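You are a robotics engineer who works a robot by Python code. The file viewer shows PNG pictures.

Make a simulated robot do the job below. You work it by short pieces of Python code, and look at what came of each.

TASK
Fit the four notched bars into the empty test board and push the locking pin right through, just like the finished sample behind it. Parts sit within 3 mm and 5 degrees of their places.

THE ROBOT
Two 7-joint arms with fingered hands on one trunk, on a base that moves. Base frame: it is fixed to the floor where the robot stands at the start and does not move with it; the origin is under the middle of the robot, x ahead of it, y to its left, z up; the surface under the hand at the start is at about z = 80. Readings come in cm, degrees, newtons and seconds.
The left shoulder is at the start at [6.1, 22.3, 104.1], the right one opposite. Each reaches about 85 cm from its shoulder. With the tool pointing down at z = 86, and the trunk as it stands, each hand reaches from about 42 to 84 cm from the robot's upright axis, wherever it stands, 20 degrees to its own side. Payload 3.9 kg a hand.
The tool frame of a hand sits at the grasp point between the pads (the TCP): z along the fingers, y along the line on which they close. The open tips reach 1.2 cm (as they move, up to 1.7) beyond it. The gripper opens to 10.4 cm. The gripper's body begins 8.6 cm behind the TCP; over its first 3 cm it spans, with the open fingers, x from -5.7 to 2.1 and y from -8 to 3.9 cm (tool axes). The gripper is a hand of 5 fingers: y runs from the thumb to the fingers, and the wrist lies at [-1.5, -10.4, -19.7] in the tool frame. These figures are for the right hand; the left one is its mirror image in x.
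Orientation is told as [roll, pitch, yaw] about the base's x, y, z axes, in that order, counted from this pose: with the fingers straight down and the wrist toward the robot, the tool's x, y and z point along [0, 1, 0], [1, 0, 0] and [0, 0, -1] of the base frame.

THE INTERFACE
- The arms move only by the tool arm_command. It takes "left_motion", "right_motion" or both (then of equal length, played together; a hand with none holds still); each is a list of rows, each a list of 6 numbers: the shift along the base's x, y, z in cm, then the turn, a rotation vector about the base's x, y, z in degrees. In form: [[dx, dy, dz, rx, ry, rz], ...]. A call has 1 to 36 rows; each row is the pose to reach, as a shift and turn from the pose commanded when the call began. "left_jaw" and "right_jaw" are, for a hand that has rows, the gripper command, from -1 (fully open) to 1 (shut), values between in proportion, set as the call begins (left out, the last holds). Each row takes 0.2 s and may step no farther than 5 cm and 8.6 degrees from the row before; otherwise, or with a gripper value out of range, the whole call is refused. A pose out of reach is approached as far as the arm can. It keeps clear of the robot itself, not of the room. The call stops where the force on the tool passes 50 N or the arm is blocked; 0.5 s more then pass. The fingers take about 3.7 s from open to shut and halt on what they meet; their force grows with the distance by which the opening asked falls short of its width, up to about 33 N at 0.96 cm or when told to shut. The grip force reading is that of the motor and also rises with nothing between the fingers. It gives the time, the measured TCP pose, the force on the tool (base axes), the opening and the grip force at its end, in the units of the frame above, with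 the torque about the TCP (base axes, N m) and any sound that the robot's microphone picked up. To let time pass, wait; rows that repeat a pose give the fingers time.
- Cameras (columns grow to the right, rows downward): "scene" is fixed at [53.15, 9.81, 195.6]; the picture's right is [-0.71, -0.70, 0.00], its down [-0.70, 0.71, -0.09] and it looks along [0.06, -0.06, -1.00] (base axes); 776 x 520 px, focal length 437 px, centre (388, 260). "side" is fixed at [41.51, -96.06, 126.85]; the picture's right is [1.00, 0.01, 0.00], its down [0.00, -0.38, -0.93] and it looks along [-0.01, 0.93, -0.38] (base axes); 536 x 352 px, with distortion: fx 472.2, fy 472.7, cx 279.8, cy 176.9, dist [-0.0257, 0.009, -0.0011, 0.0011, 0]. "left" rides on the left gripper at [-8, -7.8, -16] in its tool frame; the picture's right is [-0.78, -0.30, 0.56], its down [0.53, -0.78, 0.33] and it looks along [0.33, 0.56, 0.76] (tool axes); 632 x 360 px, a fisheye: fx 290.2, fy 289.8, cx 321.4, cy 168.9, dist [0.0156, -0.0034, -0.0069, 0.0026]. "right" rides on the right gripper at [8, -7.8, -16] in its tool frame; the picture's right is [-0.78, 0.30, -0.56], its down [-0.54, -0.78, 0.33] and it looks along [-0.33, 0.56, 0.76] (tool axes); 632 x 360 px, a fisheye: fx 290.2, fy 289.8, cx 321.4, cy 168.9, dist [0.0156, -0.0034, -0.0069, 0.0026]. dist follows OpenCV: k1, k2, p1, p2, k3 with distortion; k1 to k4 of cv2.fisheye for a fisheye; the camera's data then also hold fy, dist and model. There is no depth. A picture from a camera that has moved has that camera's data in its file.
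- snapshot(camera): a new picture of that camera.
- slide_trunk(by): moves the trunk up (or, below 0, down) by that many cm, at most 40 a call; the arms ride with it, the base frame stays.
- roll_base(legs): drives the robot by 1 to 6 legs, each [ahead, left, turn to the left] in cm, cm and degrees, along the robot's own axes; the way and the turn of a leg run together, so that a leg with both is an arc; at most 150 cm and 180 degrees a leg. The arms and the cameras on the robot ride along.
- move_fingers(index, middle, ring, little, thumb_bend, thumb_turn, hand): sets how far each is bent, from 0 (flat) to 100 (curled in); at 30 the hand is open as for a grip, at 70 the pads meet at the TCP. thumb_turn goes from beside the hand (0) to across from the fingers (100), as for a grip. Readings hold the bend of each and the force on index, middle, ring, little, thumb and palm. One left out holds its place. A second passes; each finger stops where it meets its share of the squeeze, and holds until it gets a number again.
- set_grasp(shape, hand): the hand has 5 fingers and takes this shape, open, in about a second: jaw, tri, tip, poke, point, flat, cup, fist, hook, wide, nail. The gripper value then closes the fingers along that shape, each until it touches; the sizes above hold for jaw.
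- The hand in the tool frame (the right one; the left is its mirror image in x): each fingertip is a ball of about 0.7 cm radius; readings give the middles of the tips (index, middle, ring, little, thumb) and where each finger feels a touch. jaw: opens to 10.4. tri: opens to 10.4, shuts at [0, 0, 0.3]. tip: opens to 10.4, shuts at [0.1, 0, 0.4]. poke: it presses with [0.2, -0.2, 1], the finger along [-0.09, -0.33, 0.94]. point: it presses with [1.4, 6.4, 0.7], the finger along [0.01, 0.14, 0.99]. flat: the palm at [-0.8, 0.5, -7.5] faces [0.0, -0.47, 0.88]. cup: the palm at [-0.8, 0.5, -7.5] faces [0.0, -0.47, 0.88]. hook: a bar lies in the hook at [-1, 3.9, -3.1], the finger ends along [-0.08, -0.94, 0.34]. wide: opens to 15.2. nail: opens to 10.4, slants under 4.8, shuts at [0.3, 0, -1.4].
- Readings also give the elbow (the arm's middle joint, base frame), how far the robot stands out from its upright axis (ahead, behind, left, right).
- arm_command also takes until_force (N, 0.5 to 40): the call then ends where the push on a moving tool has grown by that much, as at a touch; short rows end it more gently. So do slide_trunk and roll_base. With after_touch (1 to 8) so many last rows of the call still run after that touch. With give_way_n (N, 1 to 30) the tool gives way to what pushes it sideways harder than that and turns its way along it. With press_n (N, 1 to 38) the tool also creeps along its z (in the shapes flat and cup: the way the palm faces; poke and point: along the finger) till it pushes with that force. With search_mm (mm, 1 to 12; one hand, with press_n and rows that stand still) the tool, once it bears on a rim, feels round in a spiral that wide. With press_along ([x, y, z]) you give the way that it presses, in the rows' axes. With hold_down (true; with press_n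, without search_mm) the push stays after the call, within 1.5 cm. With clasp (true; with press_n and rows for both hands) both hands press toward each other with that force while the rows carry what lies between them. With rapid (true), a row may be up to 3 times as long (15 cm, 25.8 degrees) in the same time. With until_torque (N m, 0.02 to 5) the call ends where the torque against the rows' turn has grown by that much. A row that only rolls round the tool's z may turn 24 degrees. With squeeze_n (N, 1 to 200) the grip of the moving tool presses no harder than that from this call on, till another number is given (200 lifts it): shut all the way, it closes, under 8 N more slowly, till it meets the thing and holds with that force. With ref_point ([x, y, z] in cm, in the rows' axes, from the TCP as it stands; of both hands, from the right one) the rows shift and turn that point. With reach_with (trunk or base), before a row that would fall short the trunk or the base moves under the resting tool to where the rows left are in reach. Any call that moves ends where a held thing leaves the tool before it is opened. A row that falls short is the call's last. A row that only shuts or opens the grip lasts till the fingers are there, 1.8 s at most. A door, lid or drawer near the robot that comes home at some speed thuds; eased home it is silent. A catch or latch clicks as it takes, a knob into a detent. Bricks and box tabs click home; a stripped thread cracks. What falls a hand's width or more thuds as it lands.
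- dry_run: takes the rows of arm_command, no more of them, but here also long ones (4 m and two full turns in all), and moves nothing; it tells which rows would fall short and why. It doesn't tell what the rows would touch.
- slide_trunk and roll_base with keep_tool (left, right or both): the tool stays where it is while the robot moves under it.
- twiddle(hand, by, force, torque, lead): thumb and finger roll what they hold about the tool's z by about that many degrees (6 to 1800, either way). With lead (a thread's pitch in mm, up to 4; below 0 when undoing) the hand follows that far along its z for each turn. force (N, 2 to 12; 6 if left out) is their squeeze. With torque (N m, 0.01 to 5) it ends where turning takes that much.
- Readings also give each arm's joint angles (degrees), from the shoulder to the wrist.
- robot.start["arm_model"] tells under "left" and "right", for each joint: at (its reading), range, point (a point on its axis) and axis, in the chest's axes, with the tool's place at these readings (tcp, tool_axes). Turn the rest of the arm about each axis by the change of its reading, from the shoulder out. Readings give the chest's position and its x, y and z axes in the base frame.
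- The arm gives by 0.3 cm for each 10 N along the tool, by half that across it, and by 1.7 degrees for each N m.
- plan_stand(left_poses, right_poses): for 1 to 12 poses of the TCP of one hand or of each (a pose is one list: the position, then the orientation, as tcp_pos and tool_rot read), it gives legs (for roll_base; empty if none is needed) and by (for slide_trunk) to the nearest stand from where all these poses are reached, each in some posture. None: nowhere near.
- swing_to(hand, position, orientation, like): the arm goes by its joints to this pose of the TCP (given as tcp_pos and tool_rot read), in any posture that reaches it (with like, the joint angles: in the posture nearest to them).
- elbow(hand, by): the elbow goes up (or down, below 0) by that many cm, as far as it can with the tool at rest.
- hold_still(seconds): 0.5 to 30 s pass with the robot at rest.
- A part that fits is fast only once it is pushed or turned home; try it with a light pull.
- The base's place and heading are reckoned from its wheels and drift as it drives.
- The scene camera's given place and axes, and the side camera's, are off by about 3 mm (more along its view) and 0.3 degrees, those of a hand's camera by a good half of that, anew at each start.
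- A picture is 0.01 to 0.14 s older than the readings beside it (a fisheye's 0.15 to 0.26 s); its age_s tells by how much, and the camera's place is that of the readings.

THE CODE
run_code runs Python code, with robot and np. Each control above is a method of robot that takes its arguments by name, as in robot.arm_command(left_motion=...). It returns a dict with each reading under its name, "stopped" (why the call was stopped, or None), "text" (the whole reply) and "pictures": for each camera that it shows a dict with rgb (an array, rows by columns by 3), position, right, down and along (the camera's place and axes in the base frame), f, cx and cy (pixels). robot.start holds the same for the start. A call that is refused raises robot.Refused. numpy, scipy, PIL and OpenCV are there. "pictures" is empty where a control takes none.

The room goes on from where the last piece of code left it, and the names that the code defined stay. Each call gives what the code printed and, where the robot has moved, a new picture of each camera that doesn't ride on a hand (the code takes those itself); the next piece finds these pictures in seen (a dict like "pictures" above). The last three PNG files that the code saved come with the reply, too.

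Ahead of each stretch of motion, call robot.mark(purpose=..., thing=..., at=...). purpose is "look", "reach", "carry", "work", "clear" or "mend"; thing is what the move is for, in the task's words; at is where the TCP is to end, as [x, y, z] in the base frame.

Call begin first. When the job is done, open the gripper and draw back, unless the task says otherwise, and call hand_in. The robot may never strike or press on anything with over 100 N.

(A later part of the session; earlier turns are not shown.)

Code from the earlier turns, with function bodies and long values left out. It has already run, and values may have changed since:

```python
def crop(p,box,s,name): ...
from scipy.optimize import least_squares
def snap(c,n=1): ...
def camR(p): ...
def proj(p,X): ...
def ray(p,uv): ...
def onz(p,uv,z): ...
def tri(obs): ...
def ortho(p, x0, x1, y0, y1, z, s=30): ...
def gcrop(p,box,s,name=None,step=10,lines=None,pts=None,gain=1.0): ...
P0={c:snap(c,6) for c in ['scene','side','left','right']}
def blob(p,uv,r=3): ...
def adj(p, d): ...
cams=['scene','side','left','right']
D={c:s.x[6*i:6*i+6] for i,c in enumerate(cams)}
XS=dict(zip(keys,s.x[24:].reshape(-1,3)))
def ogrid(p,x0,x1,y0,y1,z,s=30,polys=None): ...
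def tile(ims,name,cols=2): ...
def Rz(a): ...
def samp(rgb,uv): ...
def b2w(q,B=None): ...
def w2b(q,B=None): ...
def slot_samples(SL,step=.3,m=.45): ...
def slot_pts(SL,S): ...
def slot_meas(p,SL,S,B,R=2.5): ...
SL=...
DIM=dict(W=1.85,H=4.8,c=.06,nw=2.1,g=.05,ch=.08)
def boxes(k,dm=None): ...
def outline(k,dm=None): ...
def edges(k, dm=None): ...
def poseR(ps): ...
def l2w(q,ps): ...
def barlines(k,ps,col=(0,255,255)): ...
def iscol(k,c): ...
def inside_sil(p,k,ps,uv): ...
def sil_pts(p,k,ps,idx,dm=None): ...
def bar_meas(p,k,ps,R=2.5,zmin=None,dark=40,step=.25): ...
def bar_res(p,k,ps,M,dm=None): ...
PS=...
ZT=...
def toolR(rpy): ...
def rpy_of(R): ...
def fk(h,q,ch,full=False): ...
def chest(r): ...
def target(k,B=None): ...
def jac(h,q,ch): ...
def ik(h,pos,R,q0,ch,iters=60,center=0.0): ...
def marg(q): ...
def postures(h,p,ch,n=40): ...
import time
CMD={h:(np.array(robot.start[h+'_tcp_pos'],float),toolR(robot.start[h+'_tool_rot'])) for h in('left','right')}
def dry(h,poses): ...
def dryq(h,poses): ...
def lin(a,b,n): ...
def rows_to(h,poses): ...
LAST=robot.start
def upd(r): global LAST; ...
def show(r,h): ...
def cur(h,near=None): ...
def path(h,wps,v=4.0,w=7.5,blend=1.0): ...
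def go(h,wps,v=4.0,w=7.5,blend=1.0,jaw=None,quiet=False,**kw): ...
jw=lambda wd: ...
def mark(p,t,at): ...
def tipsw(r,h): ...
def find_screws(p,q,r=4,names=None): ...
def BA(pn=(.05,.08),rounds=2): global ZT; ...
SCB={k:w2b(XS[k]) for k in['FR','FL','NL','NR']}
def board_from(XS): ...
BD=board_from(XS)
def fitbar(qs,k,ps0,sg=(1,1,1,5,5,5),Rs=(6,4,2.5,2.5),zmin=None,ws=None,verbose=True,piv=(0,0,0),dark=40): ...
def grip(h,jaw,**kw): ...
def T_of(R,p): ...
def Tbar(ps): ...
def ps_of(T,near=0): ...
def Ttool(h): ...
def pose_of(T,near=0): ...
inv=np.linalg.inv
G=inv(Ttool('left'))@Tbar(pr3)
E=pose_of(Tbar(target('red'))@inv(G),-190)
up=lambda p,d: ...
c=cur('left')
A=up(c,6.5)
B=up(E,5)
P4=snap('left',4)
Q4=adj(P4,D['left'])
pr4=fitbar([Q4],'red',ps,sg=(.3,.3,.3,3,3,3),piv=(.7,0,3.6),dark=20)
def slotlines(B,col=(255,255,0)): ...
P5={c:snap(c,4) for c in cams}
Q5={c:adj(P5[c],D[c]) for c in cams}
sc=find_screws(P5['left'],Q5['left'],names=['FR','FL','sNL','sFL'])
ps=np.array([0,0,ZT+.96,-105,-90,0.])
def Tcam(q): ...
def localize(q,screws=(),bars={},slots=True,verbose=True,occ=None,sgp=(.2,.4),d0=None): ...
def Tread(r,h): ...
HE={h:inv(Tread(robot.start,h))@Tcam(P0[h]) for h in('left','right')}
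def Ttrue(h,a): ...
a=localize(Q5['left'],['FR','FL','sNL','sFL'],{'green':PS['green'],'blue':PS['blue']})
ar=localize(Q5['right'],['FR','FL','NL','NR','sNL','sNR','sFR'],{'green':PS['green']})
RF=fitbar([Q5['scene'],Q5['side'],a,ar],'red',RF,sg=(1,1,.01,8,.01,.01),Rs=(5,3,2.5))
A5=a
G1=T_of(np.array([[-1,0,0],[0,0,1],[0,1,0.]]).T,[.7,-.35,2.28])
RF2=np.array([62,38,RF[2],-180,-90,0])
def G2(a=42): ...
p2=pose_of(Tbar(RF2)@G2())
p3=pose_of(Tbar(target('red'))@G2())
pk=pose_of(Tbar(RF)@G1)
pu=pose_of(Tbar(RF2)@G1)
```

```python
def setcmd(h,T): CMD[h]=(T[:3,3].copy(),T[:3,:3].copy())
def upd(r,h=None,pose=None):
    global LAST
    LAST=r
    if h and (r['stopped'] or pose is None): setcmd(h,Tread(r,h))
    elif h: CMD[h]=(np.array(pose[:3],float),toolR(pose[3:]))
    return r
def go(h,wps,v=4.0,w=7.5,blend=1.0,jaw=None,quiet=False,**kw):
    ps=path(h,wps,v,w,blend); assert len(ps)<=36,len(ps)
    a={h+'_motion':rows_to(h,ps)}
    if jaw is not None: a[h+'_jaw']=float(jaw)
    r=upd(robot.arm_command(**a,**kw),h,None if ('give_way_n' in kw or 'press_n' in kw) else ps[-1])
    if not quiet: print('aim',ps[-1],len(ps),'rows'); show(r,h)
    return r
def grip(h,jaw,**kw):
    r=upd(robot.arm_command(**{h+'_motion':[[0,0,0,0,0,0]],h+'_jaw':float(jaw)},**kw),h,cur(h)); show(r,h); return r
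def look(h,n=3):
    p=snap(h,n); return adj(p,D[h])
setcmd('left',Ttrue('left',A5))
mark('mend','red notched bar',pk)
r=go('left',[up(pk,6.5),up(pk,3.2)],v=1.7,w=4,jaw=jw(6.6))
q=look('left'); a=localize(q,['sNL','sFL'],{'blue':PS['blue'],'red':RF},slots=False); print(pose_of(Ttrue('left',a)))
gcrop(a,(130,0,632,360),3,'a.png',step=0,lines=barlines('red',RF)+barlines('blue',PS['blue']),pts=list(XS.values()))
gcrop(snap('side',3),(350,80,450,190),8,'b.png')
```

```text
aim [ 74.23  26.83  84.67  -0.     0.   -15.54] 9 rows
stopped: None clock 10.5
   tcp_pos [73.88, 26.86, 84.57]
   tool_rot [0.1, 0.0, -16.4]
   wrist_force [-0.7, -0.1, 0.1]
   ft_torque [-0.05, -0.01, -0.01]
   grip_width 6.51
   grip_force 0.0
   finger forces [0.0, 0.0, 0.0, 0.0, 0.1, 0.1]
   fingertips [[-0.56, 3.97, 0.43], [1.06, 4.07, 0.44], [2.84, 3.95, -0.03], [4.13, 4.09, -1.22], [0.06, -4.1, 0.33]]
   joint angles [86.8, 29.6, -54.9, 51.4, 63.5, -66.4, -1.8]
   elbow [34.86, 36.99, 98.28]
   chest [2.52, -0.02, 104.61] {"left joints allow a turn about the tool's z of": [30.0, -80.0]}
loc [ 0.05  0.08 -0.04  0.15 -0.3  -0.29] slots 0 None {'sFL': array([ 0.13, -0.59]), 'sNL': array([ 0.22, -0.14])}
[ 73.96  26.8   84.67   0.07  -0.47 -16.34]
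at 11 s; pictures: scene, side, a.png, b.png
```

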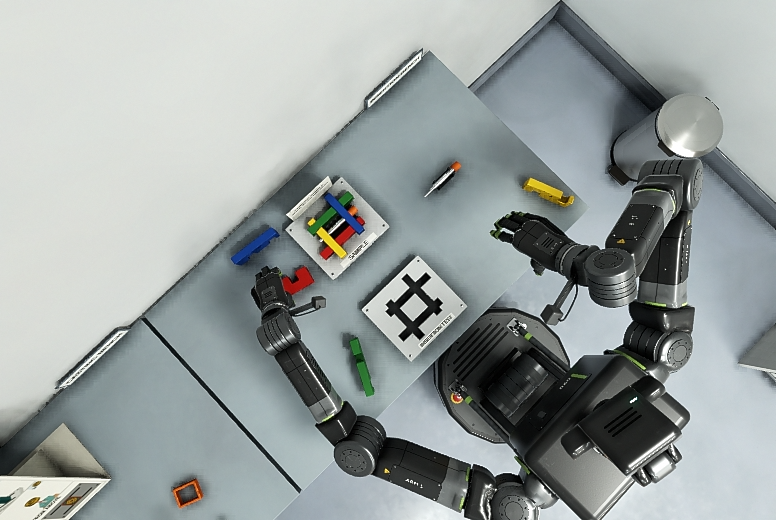

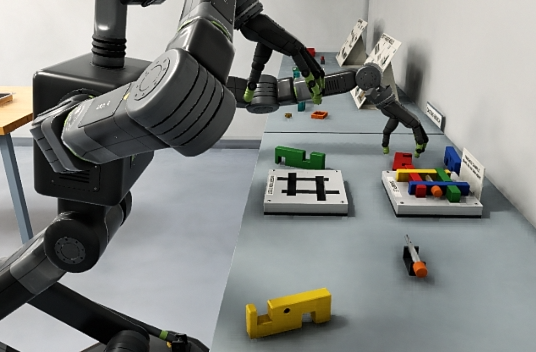

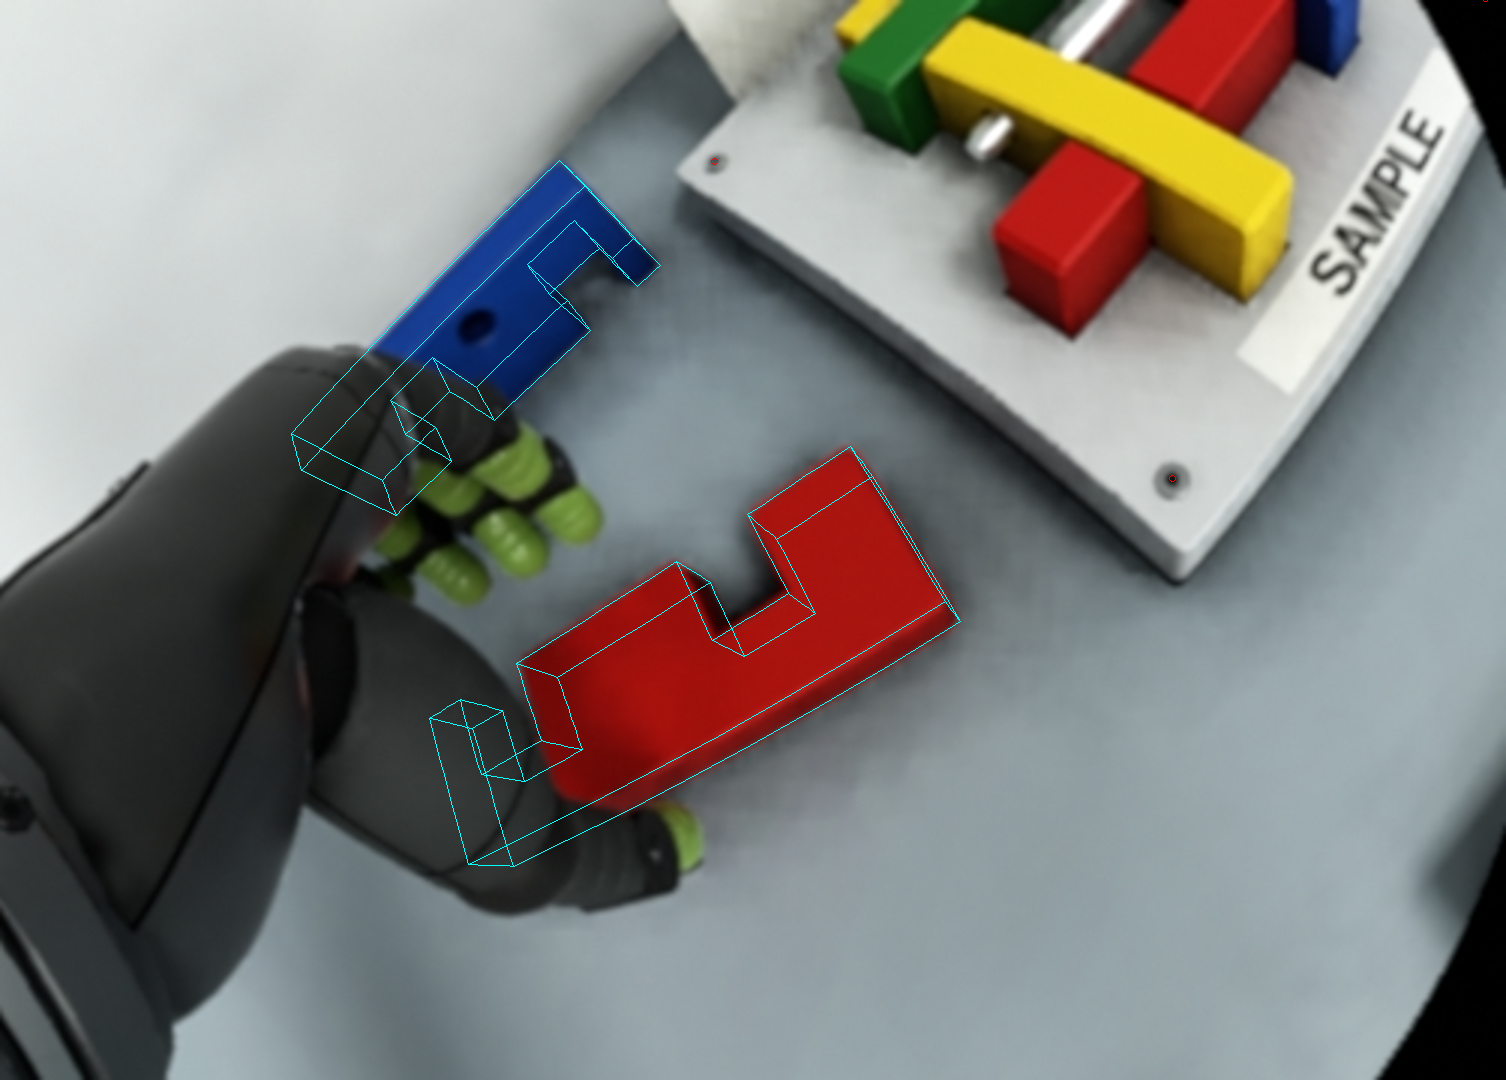

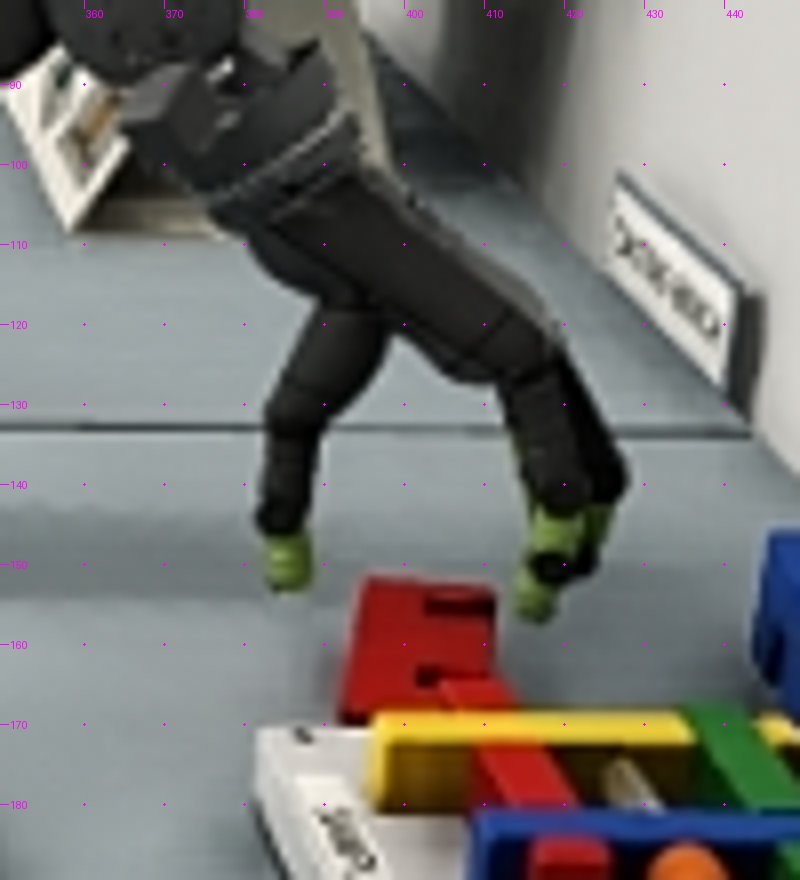

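```python
print(LAST['left_bend'])
setcmd('left',Ttrue('left',a))
r=go('left',[up(pk,.03)],v=1.5,until_force=4)
r=grip('left',jw(4.0),squeeze_n=12); print(r['left_bend'])
q=look('left'); a=localize(q,['sNL','sFL'],{'blue':PS['blue']},slots=False); print(pose_of(Ttrue('left',a)))
ps=fitbar([a],'red',RF,sg=(.3,.3,.1,3,3,3),piv=(.7,0,2.3))
gcrop(a,(130,0,632,360),3,'a.png',step=0,lines=barlines('red',ps),pts=list(XS.values()))
```

```text
[45.0, 45.0, 45.0, 45.0, 46.0, 100.0]
aim [ 74.23  26.83  81.5   -0.     0.   -15.54] 5 rows
stopped: None clock 12.6
   tcp_pos [74.27, 26.9, 81.4]
   tool_rot [-0.1, 0.3, -15.5]
   wrist_force [1.8, 0.1, 0.3]
   ft_torque [0.01, 0.0, 0.01]
   grip_width 6.51
   grip_force 0.1
   finger forces [0.1, 0.0, 0.1, 0.0, 0.0, 0.0]
   fingertips [[-0.56, 3.97, 0.43], [1.06, 4.07, 0.44], [2.84, 3.95, -0.03], [4.13, 4.09, -1.22], [0.06, -4.1, 0.33]]
   joint angles [84.3, 28.3, -54.9, 48.7, 62.5, -63.1, -2.3]
   elbow [34.99, 36.39, 97.04]
   chest [2.52, -0.01, 104.62] {"left joints allow a turn about the tool's z of": [20.0, -80.0]}
stopped: None clock 13.9
   tcp_pos [74.28, 26.91, 81.4]
   tool_rot [-0.1, 0.3, -15.5]
   wrist_force [0.3, 0.1, -0.9]
   ft_torque [0.0, 0.02, 0.02]
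   grip_width 4.35
   grip_force 12.2
   finger forces [6.4, 3.3, 1.6, 0.0, 11.3, 0.1]
   fingertips [[-0.64, 2.8, 0.44], [1.1, 2.83, 0.47], [2.8, 2.82, 0.01], [4.23, 2.5, -1.19], [-0.07, -3.0, 0.27]]
   joint angles [84.3, 28.3, -54.9, 48.7, 62.4, -63.1, -2.2]
   elbow [34.99, 36.39, 97.04]
   chest [2.53, -0.01, 104.61] {'left_mean force': [-0.03, -0.16, 0.07], 'left_touch': [[-0.62, 2.38, 0.43], [1.1, 2.24, 0.45], [2.81, 2.18, -0.08], None, [-0.07, -2.41, 0.3]], 'right_mean force': [0.26, -0.19, -0.09], "left joints allow a turn about the tool's z of": [20.0, -80.0]}
[54.0, 54.0, 54.0, 58.0, 53.0, 100.0]
loc [-0.03 -0.04 -0.11  0.19 -0.11 -0.18] slots 0 None {'sFL': array([ 0.21, -0.23]), 'sNL': array([0.02, 0.02])}
[ 74.41  26.75  81.37  -0.08  -0.05 -15.51]
red [  72.13   28.03   81.26 -103.92  -90.93   -2.12] n [83] rms [0.27] sd [0.01 0.01 0.05 0.12 1.05 0.32]
at 14 s; pictures: scene, side, a.png
```

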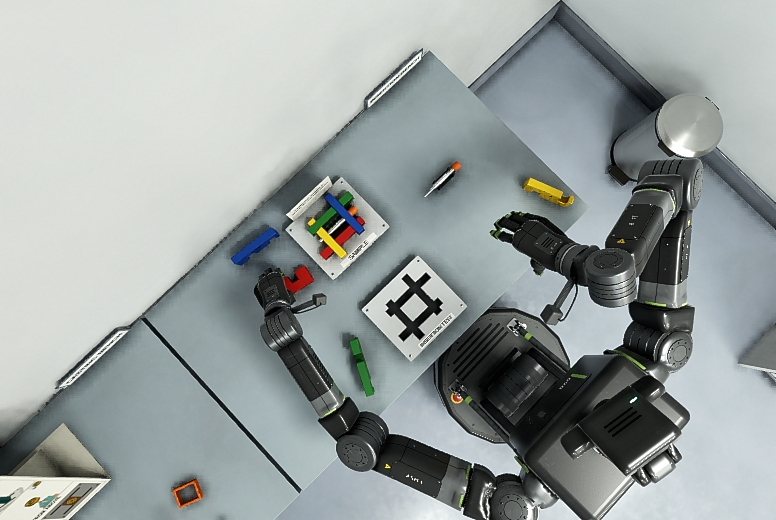

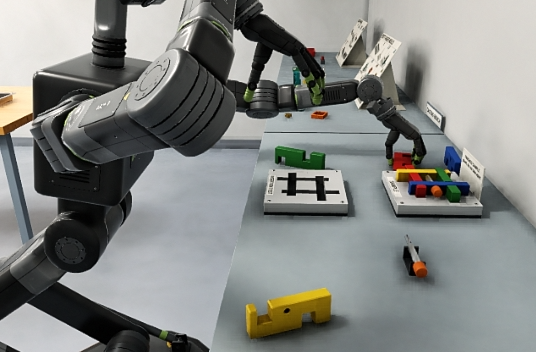

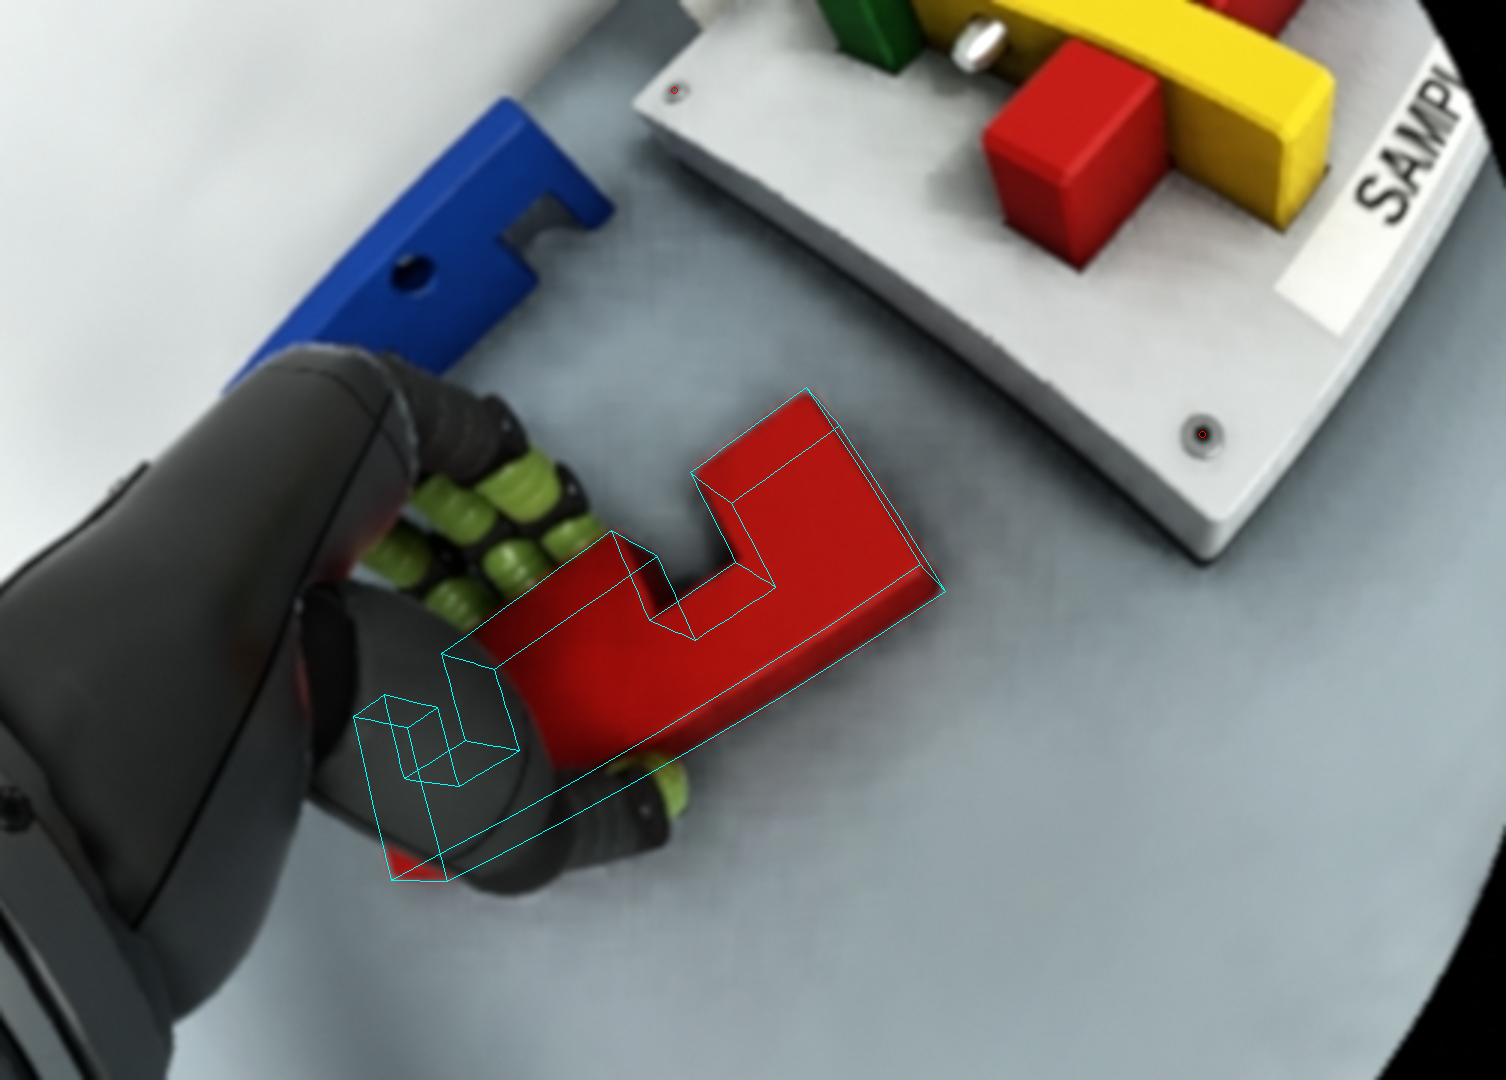

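```python
c=cur('left'); pu=np.array([61.3,35.7,c[2]+.05,0,0,-91.5])
mark('mend','red notched bar',pu)
r=go('left',[up(c,1.4),up(pu,1.4),pu],v=2,w=7.5,blend=.8)
q=look('left')
ps=fitbar([q],'red',RF2,sg=(.3,.3,.1,3,3,3),piv=(.7,0,2.3))
gcrop(q,(130,0,632,360),3,'a.png',step=0,lines=barlines('red',ps),pts=list(XS.values()))
```

```text
aim [ 61.3   35.7   81.55   0.     0.   -91.5 ] 14 rows
stopped: None clock 17.2
   tcp_pos [61.39, 35.85, 81.47]
   tool_rot [-0.1, 0.5, -91.4]
   wrist_force [0.4, 0.1, -1.1]
   ft_torque [0.01, -0.02, -0.02]
   grip_width 4.22
   grip_force 8.8
   finger forces [4.9, 2.1, 1.3, 0.0, 8.4, 0.1]
   fingertips [[-0.64, 2.8, 0.44], [1.1, 2.83, 0.47], [2.76, 2.77, 0.07], [4.23, 2.5, -1.19], [-0.01, -3.04, 0.28]]
   joint angles [86.2, 34.9, -47.6, 33.1, 91.6, -102.0, -93.5]
   elbow [33.35, 39.86, 98.18]
   chest [2.49, 0.04, 104.65] {'left_touch': [[-0.62, 2.17, 0.37], [1.1, 2.29, 0.38], [2.64, 2.2, 0.12], None, [0.06, -2.46, 0.3]], "left joints allow a turn about the tool's z of": [10.0, -230.0]}
red [  61.83   38.37   81.28 -180.38  -91.4    -1.43] n [71] rms [0.36] sd [0.01 0.02 0.06 0.14 0.78 0.37]
at 17 s; pictures: scene, side, a.png
```

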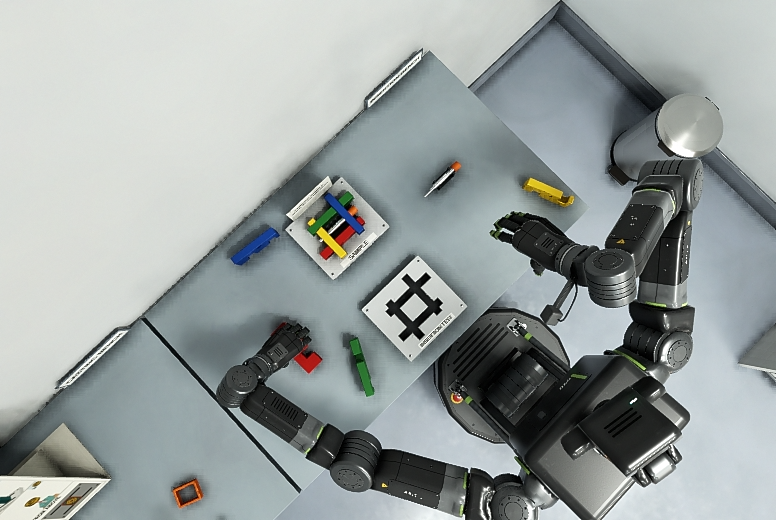

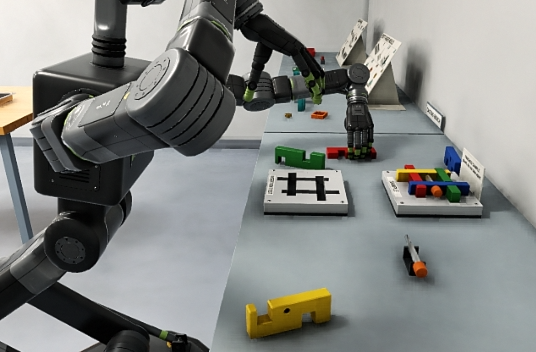

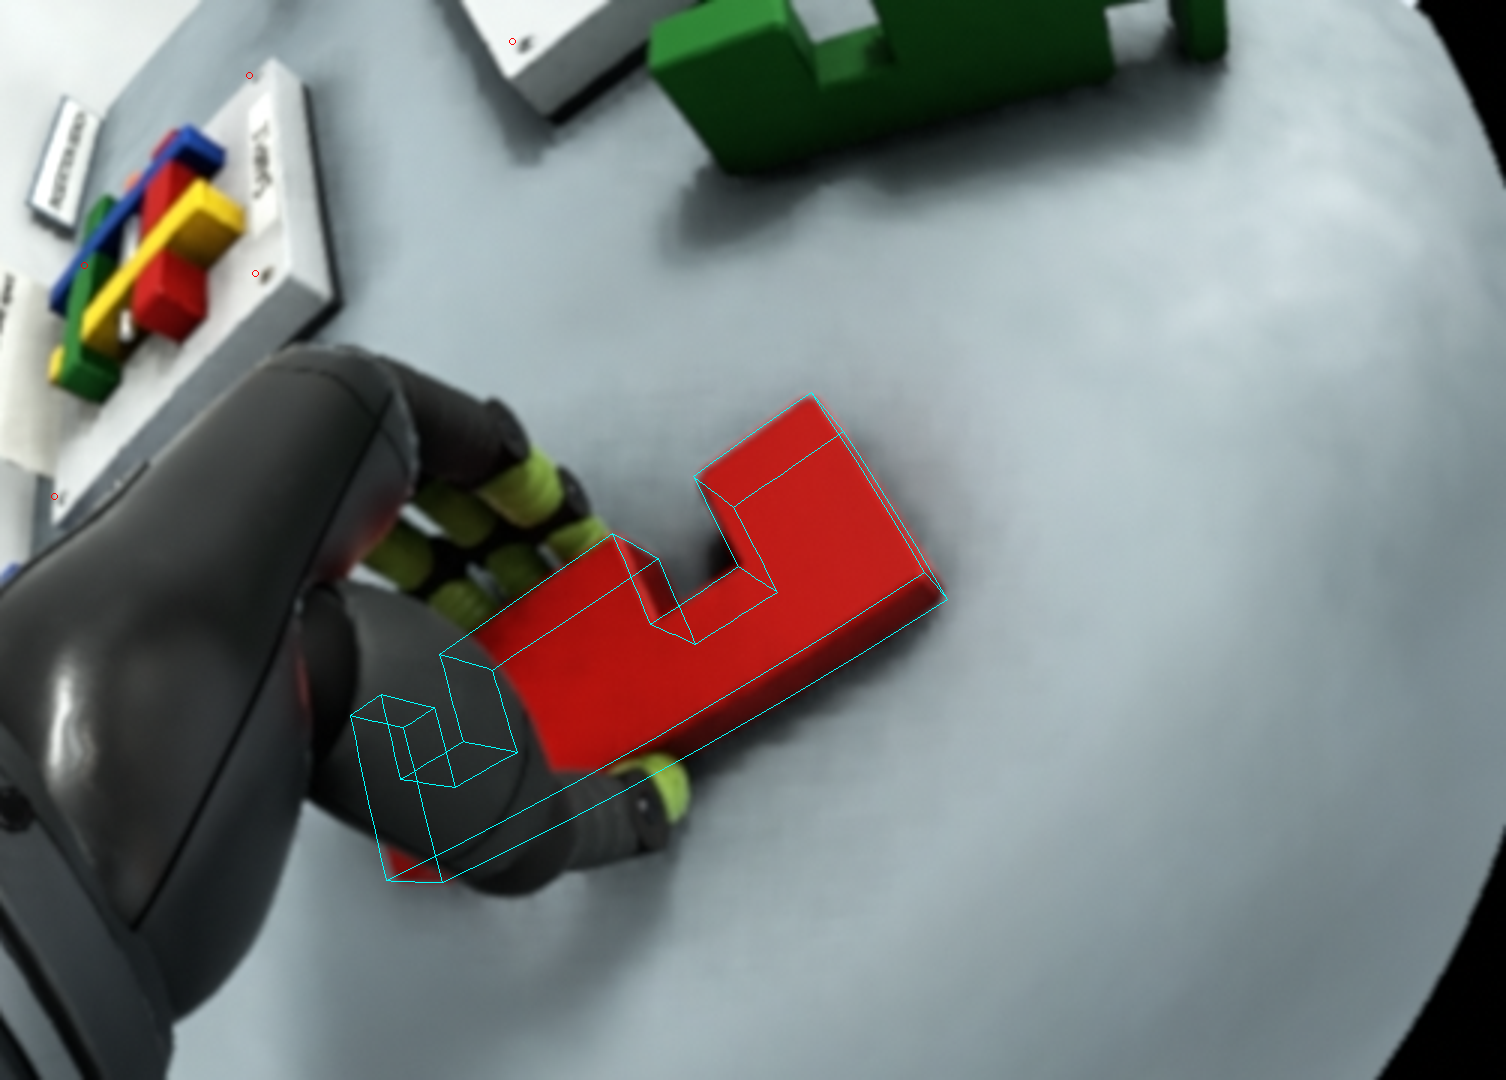

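```python
def fingers(h,**kw):
    r=upd(robot.move_fingers(hand=h,**kw),h,cur(h)); show(r,h); print('   bend',r[h+'_bend']); return r
def G2(a=42,u=-.35,w=3.45,v=-.05):
    z=np.array([0,np.cos(np.radians(a)),-np.sin(np.radians(a))]); y=np.array([-1,0,0.]); R=np.array([np.cross(y,z),y,z]).T
    return T_of(R,np.array([u,v,w])-R@[-.3,0,.27])
RF2=np.array([61.95,38.3,81.13,-180,-90,0])
p2=pose_of(Tbar(RF2)@G2()); mark('mend','red notched bar',p2)
r=fingers('left',index=18,middle=4,ring=4,little=4,thumb_bend=45)
back=lambda p,d:np.r_[np.array(p[:3])-toolR(p[3:])[:,2]*d,p[3:]]
c=cur('left'); pre=back(p2,4.2); print(pre)
if max(r['left_finger forces'])<.5:
    r=go('left',[up(c,4),up(pre,1),pre],v=2.5,w=8)
    q=look('left'); print(r['left_bend'])
    gcrop(q,(130,0,632,360),3,'a.png',step=0,lines=barlines('red',RF2),pts=list(tipsw(r,'left')))
```

```text
stopped: None clock 18.5
   tcp_pos [61.38, 35.82, 81.5]
   tool_rot [0.0, 0.5, -91.4]
   wrist_force [0.2, -0.3, -0.3]
   ft_torque [-0.02, 0.04, 0.01]
   grip_width 8.19
   grip_force 0.1
   finger forces [0.1, 0.0, 0.0, 0.0, 0.0, 0.1]
   fingertips [[-0.67, 5.58, 0.09], [1.01, 5.56, 0.52], [2.93, 5.56, 0.01], [4.38, 4.71, -1.61], [0.31, -4.05, 0.29]]
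   joint angles [86.1, 34.9, -47.6, 33.2, 91.6, -102.0, -93.4]
   elbow [33.35, 39.86, 98.18]
   chest [2.48, 0.03, 104.65] {'left_mean force': [-0.11, -0.19, -0.32], 'right_mean force': [0.16, -0.08, 0.2]}
   bend [34.0, 32.0, 33.0, 43.0, 44.0, 100.0]
[62.3  32.08 84.7  42.    0.    0.  ]
aim [62.3  32.08 84.7  42.    0.    0.  ] 17 rows
stopped: None clock 22.5
   tcp_pos [62.33, 32.11, 84.67]
   tool_rot [42.2, 0.1, 0.3]
   wrist_force [-1.2, 0.1, -0.3]
   ft_torque [0.01, 0.02, -0.01]
   grip_width 11.49
   grip_force 0.1
   finger forces [0.0, 0.0, 0.0, 0.1, 0.1, 0.0]
   fingertips [[-0.84, 7.12, -0.29], [1.17, 10.13, -1.42], [3.21, 9.31, -1.99], [5.28, 7.49, -3.51], [0.46, -5.87, 0.12]]
   joint angles [75.7, 37.8, -60.8, 94.2, 16.5, -99.3, 22.7]
   elbow [31.09, 41.15, 93.74]
   chest [2.47, -0.02, 104.62] {"left joints allow a turn about the tool's z of": [120.0, -120.0]}
[20.0, 4.0, 4.0, 0.0, 32.0, 100.0]
at 22 s; pictures: scene, side, a.png
```

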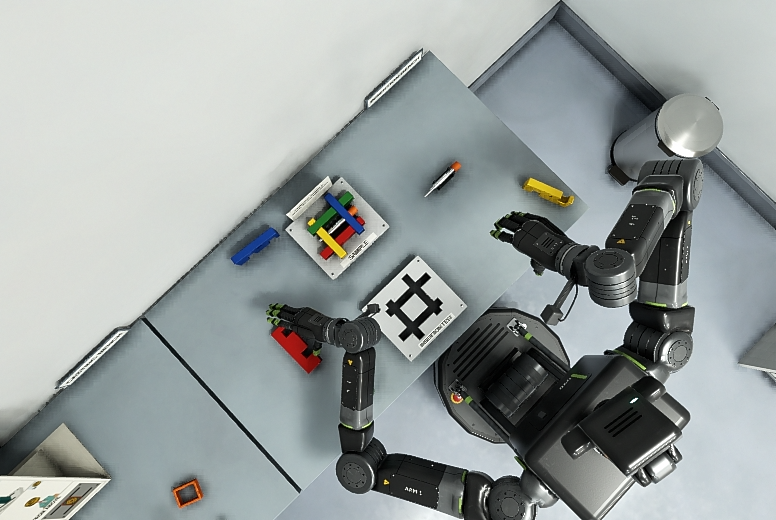

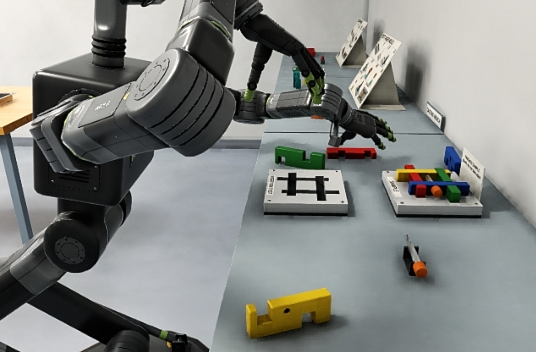

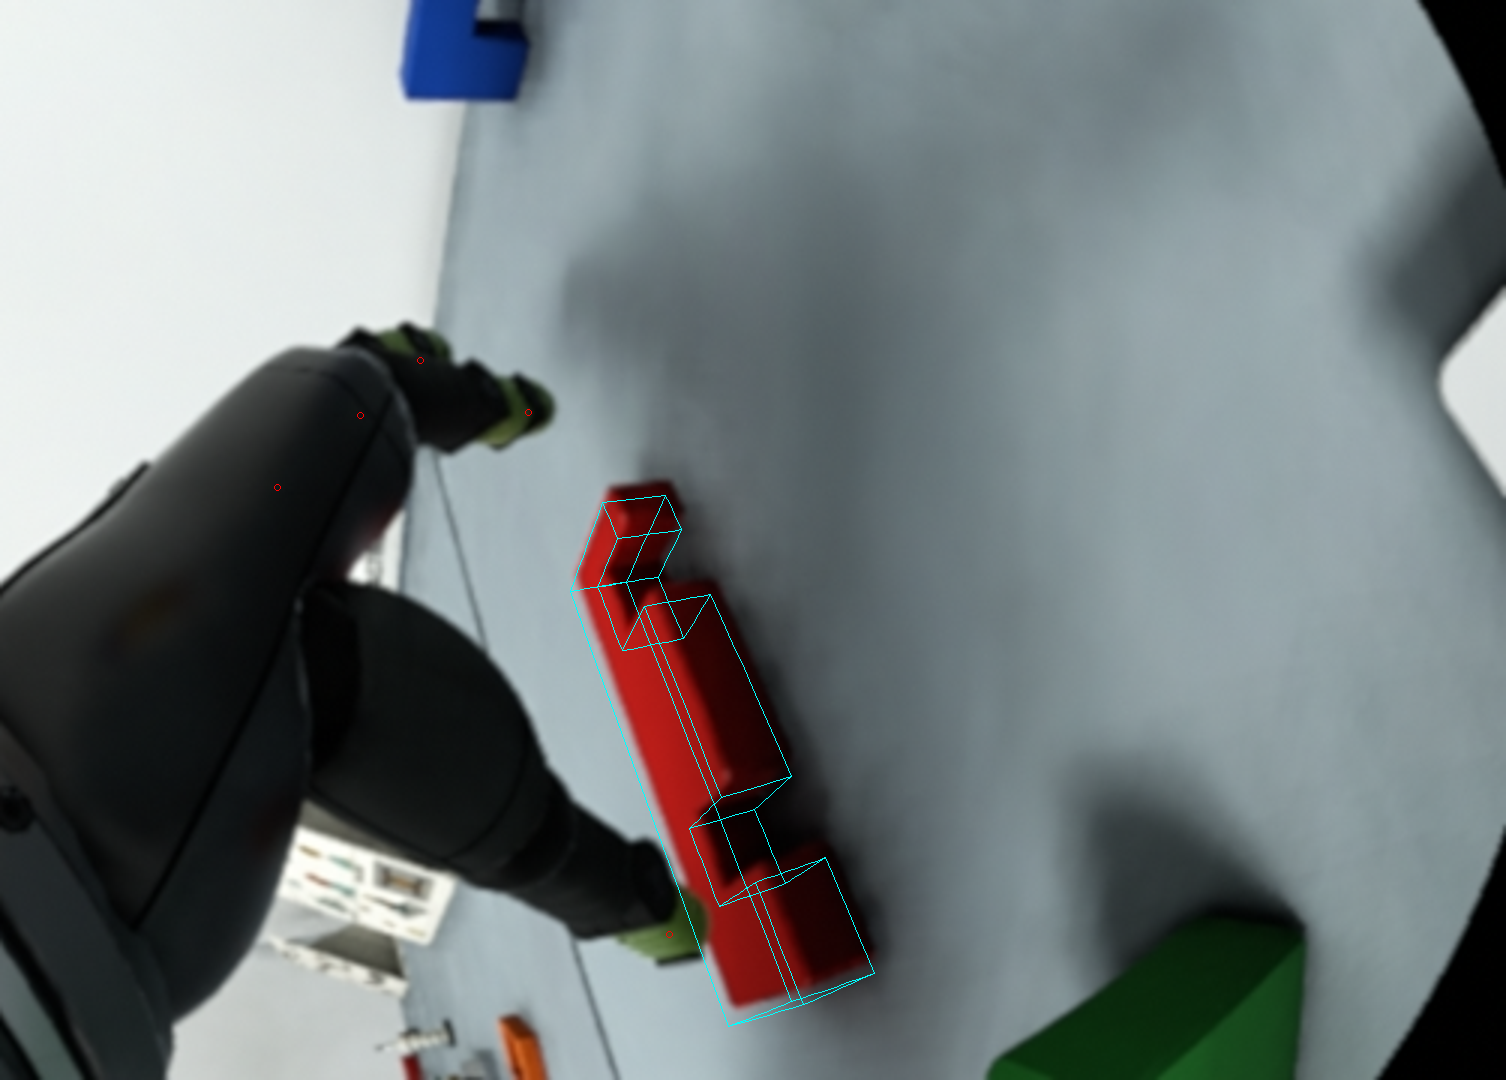

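```python
r=fingers('left',index=19,thumb_bend=45)
q=look('left')
S6={c:adj(snap(c,3),D[c]) for c in('scene','side')}
RF2=fitbar(list(S6.values()),'red',RF2,sg=(1,1,.01,8,.01,.01),Rs=(3,2.5,2.5,2.5))
a=localize(q,[],{'blue':PS['blue'],'red':RF2,'green':PS['green']},slots=False); print(pose_of(Ttrue('left',a)))
ps=fitbar([a],'red',RF2,sg=(.3,.3,.1,3,3,3),piv=(.7,0,2.3))
gcrop(a,(130,0,632,360),3,'a.png',step=0,lines=barlines('red',RF2)+barlines('green',PS['green'])+barlines('blue',PS['blue']),pts=list((np.c_[r['left_fingertips'],np.ones(5)]@Ttrue('left',a).T)[:,:3]))
```

```text
stopped: None clock 23.8
   tcp_pos [62.33, 32.1, 84.66]
   tool_rot [42.1, 0.3, 0.2]
   wrist_force [0.1, -0.3, 0.1]
   ft_torque [-0.02, -0.01, 0.03]
   grip_width 11.74
   grip_force 0.0
   finger forces [0.0, 0.0, 0.0, 0.0, 0.0, 0.1]
   fingertips [[-0.84, 7.12, -0.29], [1.17, 10.13, -1.42], [3.21, 9.31, -1.99], [5.22, 7.36, -3.43], [0.52, -5.98, 0.05]]
   joint angles [75.7, 37.8, -60.7, 94.3, 16.6, -99.2, 22.6]
   elbow [31.01, 41.01, 93.34]
   chest [2.47, -0.02, 104.62] {'left_mean force': [0.0, -0.27, -0.07], 'right_mean force': [0.24, -0.05, -0.08]}
   bend [20.0, 4.0, 4.0, 4.0, 26.0, 100.0]
red [  62.18   37.97   81.11 -180.45  -90.      0.  ] n [91, 87] rms [0.3  0.28] sd [0.02 0.02 0.02 0.24 0.01 0.01]
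loc [-0.03  0.07 -0.25  0.08 -0.19  0.03] slots 0 None {}
[62.43 32.02 84.75 42.3   0.17 -0.02]
red [  62.21   37.98   81.1  -181.1   -89.81    0.17] n [101] rms [0.17] sd [0.02 0.04 0.02 0.33 0.39 0.15]
at 24 s; pictures: scene, side, a.png
```

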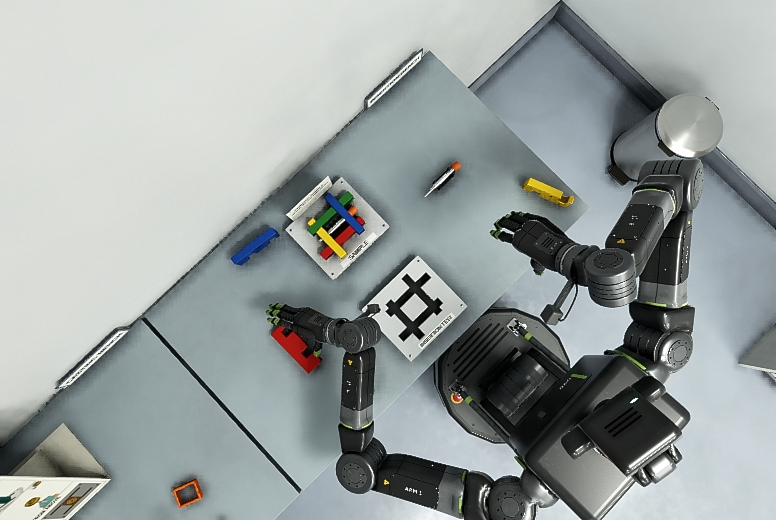

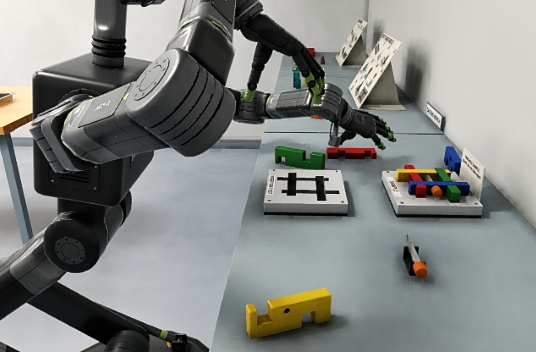

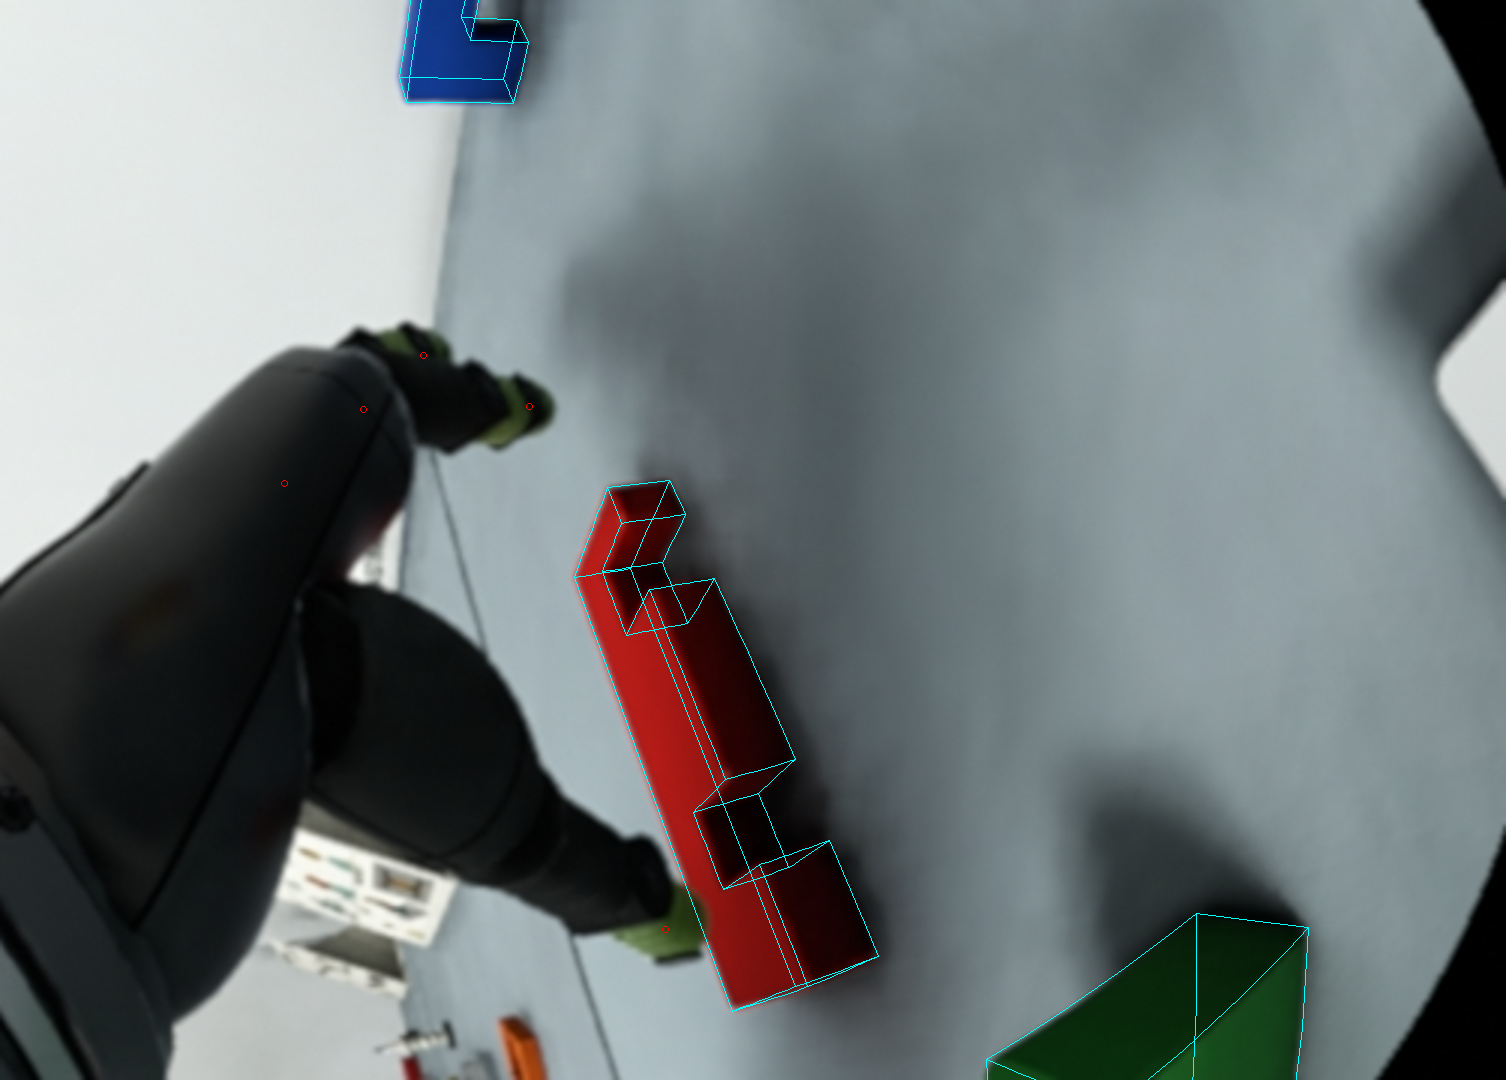

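```python
r=fingers('left',thumb_bend=45)
time.sleep(1.0)
q=look('left')
gcrop(q,(130,0,632,360),2,'a.png',step=0,pts=list(tipsw(r,'left')))
print(r['text'])
```

```text
stopped: None clock 25.2
   tcp_pos [62.34, 32.1, 84.66]
   tool_rot [42.1, 0.3, 0.2]
   wrist_force [-0.6, -0.3, 0.6]
   ft_torque [0.02, -0.04, 0.0]
   grip_width 11.64
   grip_force 0.2
   finger forces [0.0, 0.0, 0.0, 0.1, 0.1, 0.0]
   fingertips [[-0.85, 7.17, -0.29], [1.17, 10.13, -1.42], [3.21, 9.31, -1.99], [5.22, 7.36, -3.43], [0.53, -5.9, 0.12]]
   joint angles [75.7, 37.8, -60.7, 94.3, 16.6, -99.2, 22.6]
   elbow [31.01, 41.01, 93.34]
   chest [2.47, -0.02, 104.62] {'left_mean force': [0.25, 0.0, -0.01], 'right_mean force': [-0.19, 0.0, -0.21]}
   bend [20.0, 4.0, 4.0, 4.0, 29.0, 100.0]
clock: 25.2
left_tcp_pos: [62.34, 32.1, 84.66]
left_tool_rot: [42.1, 0.3, 0.2]
left_wrist_force: [-0.6, -0.3, 0.6]
left_mean force: [0.25, 0.0, -0.01]
left_ft_torque: [0.02, -0.04, 0.0]
left_grip_width: 11.64
left_grip_force: 0.2
left_shape: fingers
left_bend: [20.0, 4.0, 4.0, 4.0, 29.0, 100.0]
left_finger forces: [0.0, 0.0, 0.0, 0.1, 0.1, 0.0]
left_fingertips: [[-0.85, 7.17, -0.29], [1.17, 10.13, -1.42], [3.21, 9.31, -1.99], [5.22, 7.36, -3.43], [0.53, -5.9, 0.12]]
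left_joint angles: [75.7, 37.8, -60.7, 94.3, 16.6, -99.2, 22.6]
left_elbow: [31.01, 41.01, 93.34]
right_tcp_pos: [41.19, -14.66, 109.09]
right_tool_rot: [0.0, 0.1, -0.1]
right_wrist_force: [1.0, 0.4, 0.2]
right_mean force: [-0.19, 0.0, -0.21]
right_ft_torque: [0.02, -0.01, 0.04]
right_grip_width: 10.35
right_grip_force: 0.0
right_shape: jaw
right_bend: [30.0, 30.0, 30.0, 30.0, 30.0, 97.0]
right_finger forces: [0.0, 0.1, 0.1, 0.0, 0.0, 0.0]
right_fingertips: [[0.59, 5.8, 0.34], [-1.1, 5.86, 0.43], [-2.79, 5.87, 0.03], [-4.21, 5.72, -1.88], [0.0, -5.88, 0.23]]
right_joint angles: [122.3, 41.9, -61.6, 119.5, 88.9, -111.3, 74.6]
right_elbow: [29.66, -43.06, 114.41]
trunk travel left (down, up): [-16.6, 22.5]
robot x, y, heading: [0.25, 0.14, -0.0]
stands out: [73.5, 42.6, 48.9, 50.4]
chest position: [2.47, -0.02, 104.62]
chest axes: [[0.9833, 0.0, -0.1819], [0.0, 1.0, -0.0001], [0.1819, 0.0001, 0.9833]]
at 25 s; pictures: scene, side, a.png
```

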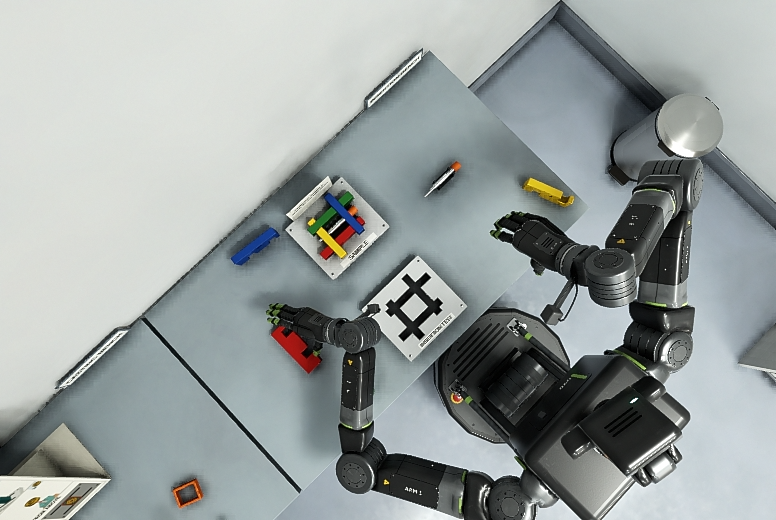

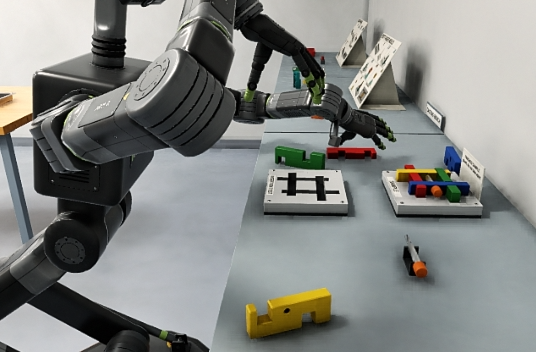

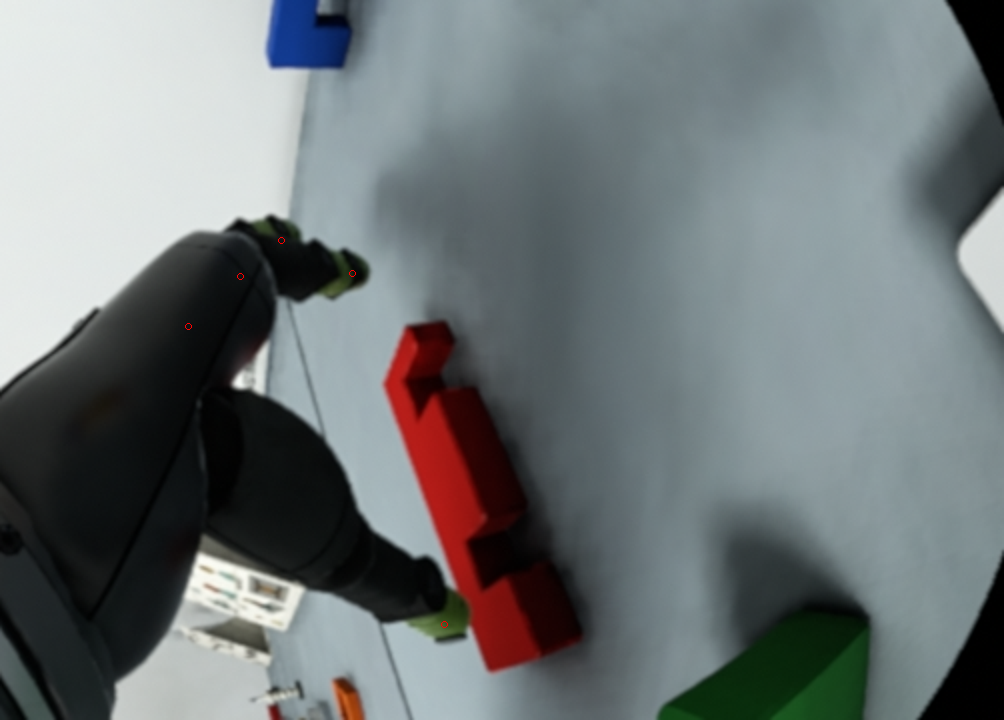

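```python
r=fingers('left',thumb_bend=53)
q=look('left')
tile([gcrop(q,(130,60,452,360),2.4,step=0,pts=list(tipsw(r,'left'))),gcrop(snap('scene',3),(255,290,345,380),8)],'a.png')
```

```text
stopped: None clock 26.5
   tcp_pos [62.33, 32.1, 84.66]
   tool_rot [42.1, 0.3, 0.2]
   wrist_force [-0.2, -0.7, -0.8]
   ft_torque [0.02, -0.01, 0.0]
   grip_width 11.09
   grip_force 0.0
   finger forces [0.1, 0.1, 0.0, 0.0, 0.1, 0.0]
   fingertips [[-0.85, 7.17, -0.29], [1.17, 10.13, -1.42], [3.21, 9.31, -1.99], [5.22, 7.36, -3.43], [0.19, -5.33, 0.32]]
   joint angles [75.7, 37.8, -60.7, 94.3, 16.6, -99.2, 22.6]
   elbow [31.01, 41.01, 93.34]
   chest [2.47, -0.02, 104.62] {'left_mean force': [-0.08, 0.01, -0.19], 'right_mean force': [0.09, 0.05, -0.12]}
   bend [20.0, 4.0, 4.0, 4.0, 32.0, 100.0]
at 27 s; pictures: scene, side, a.png
```

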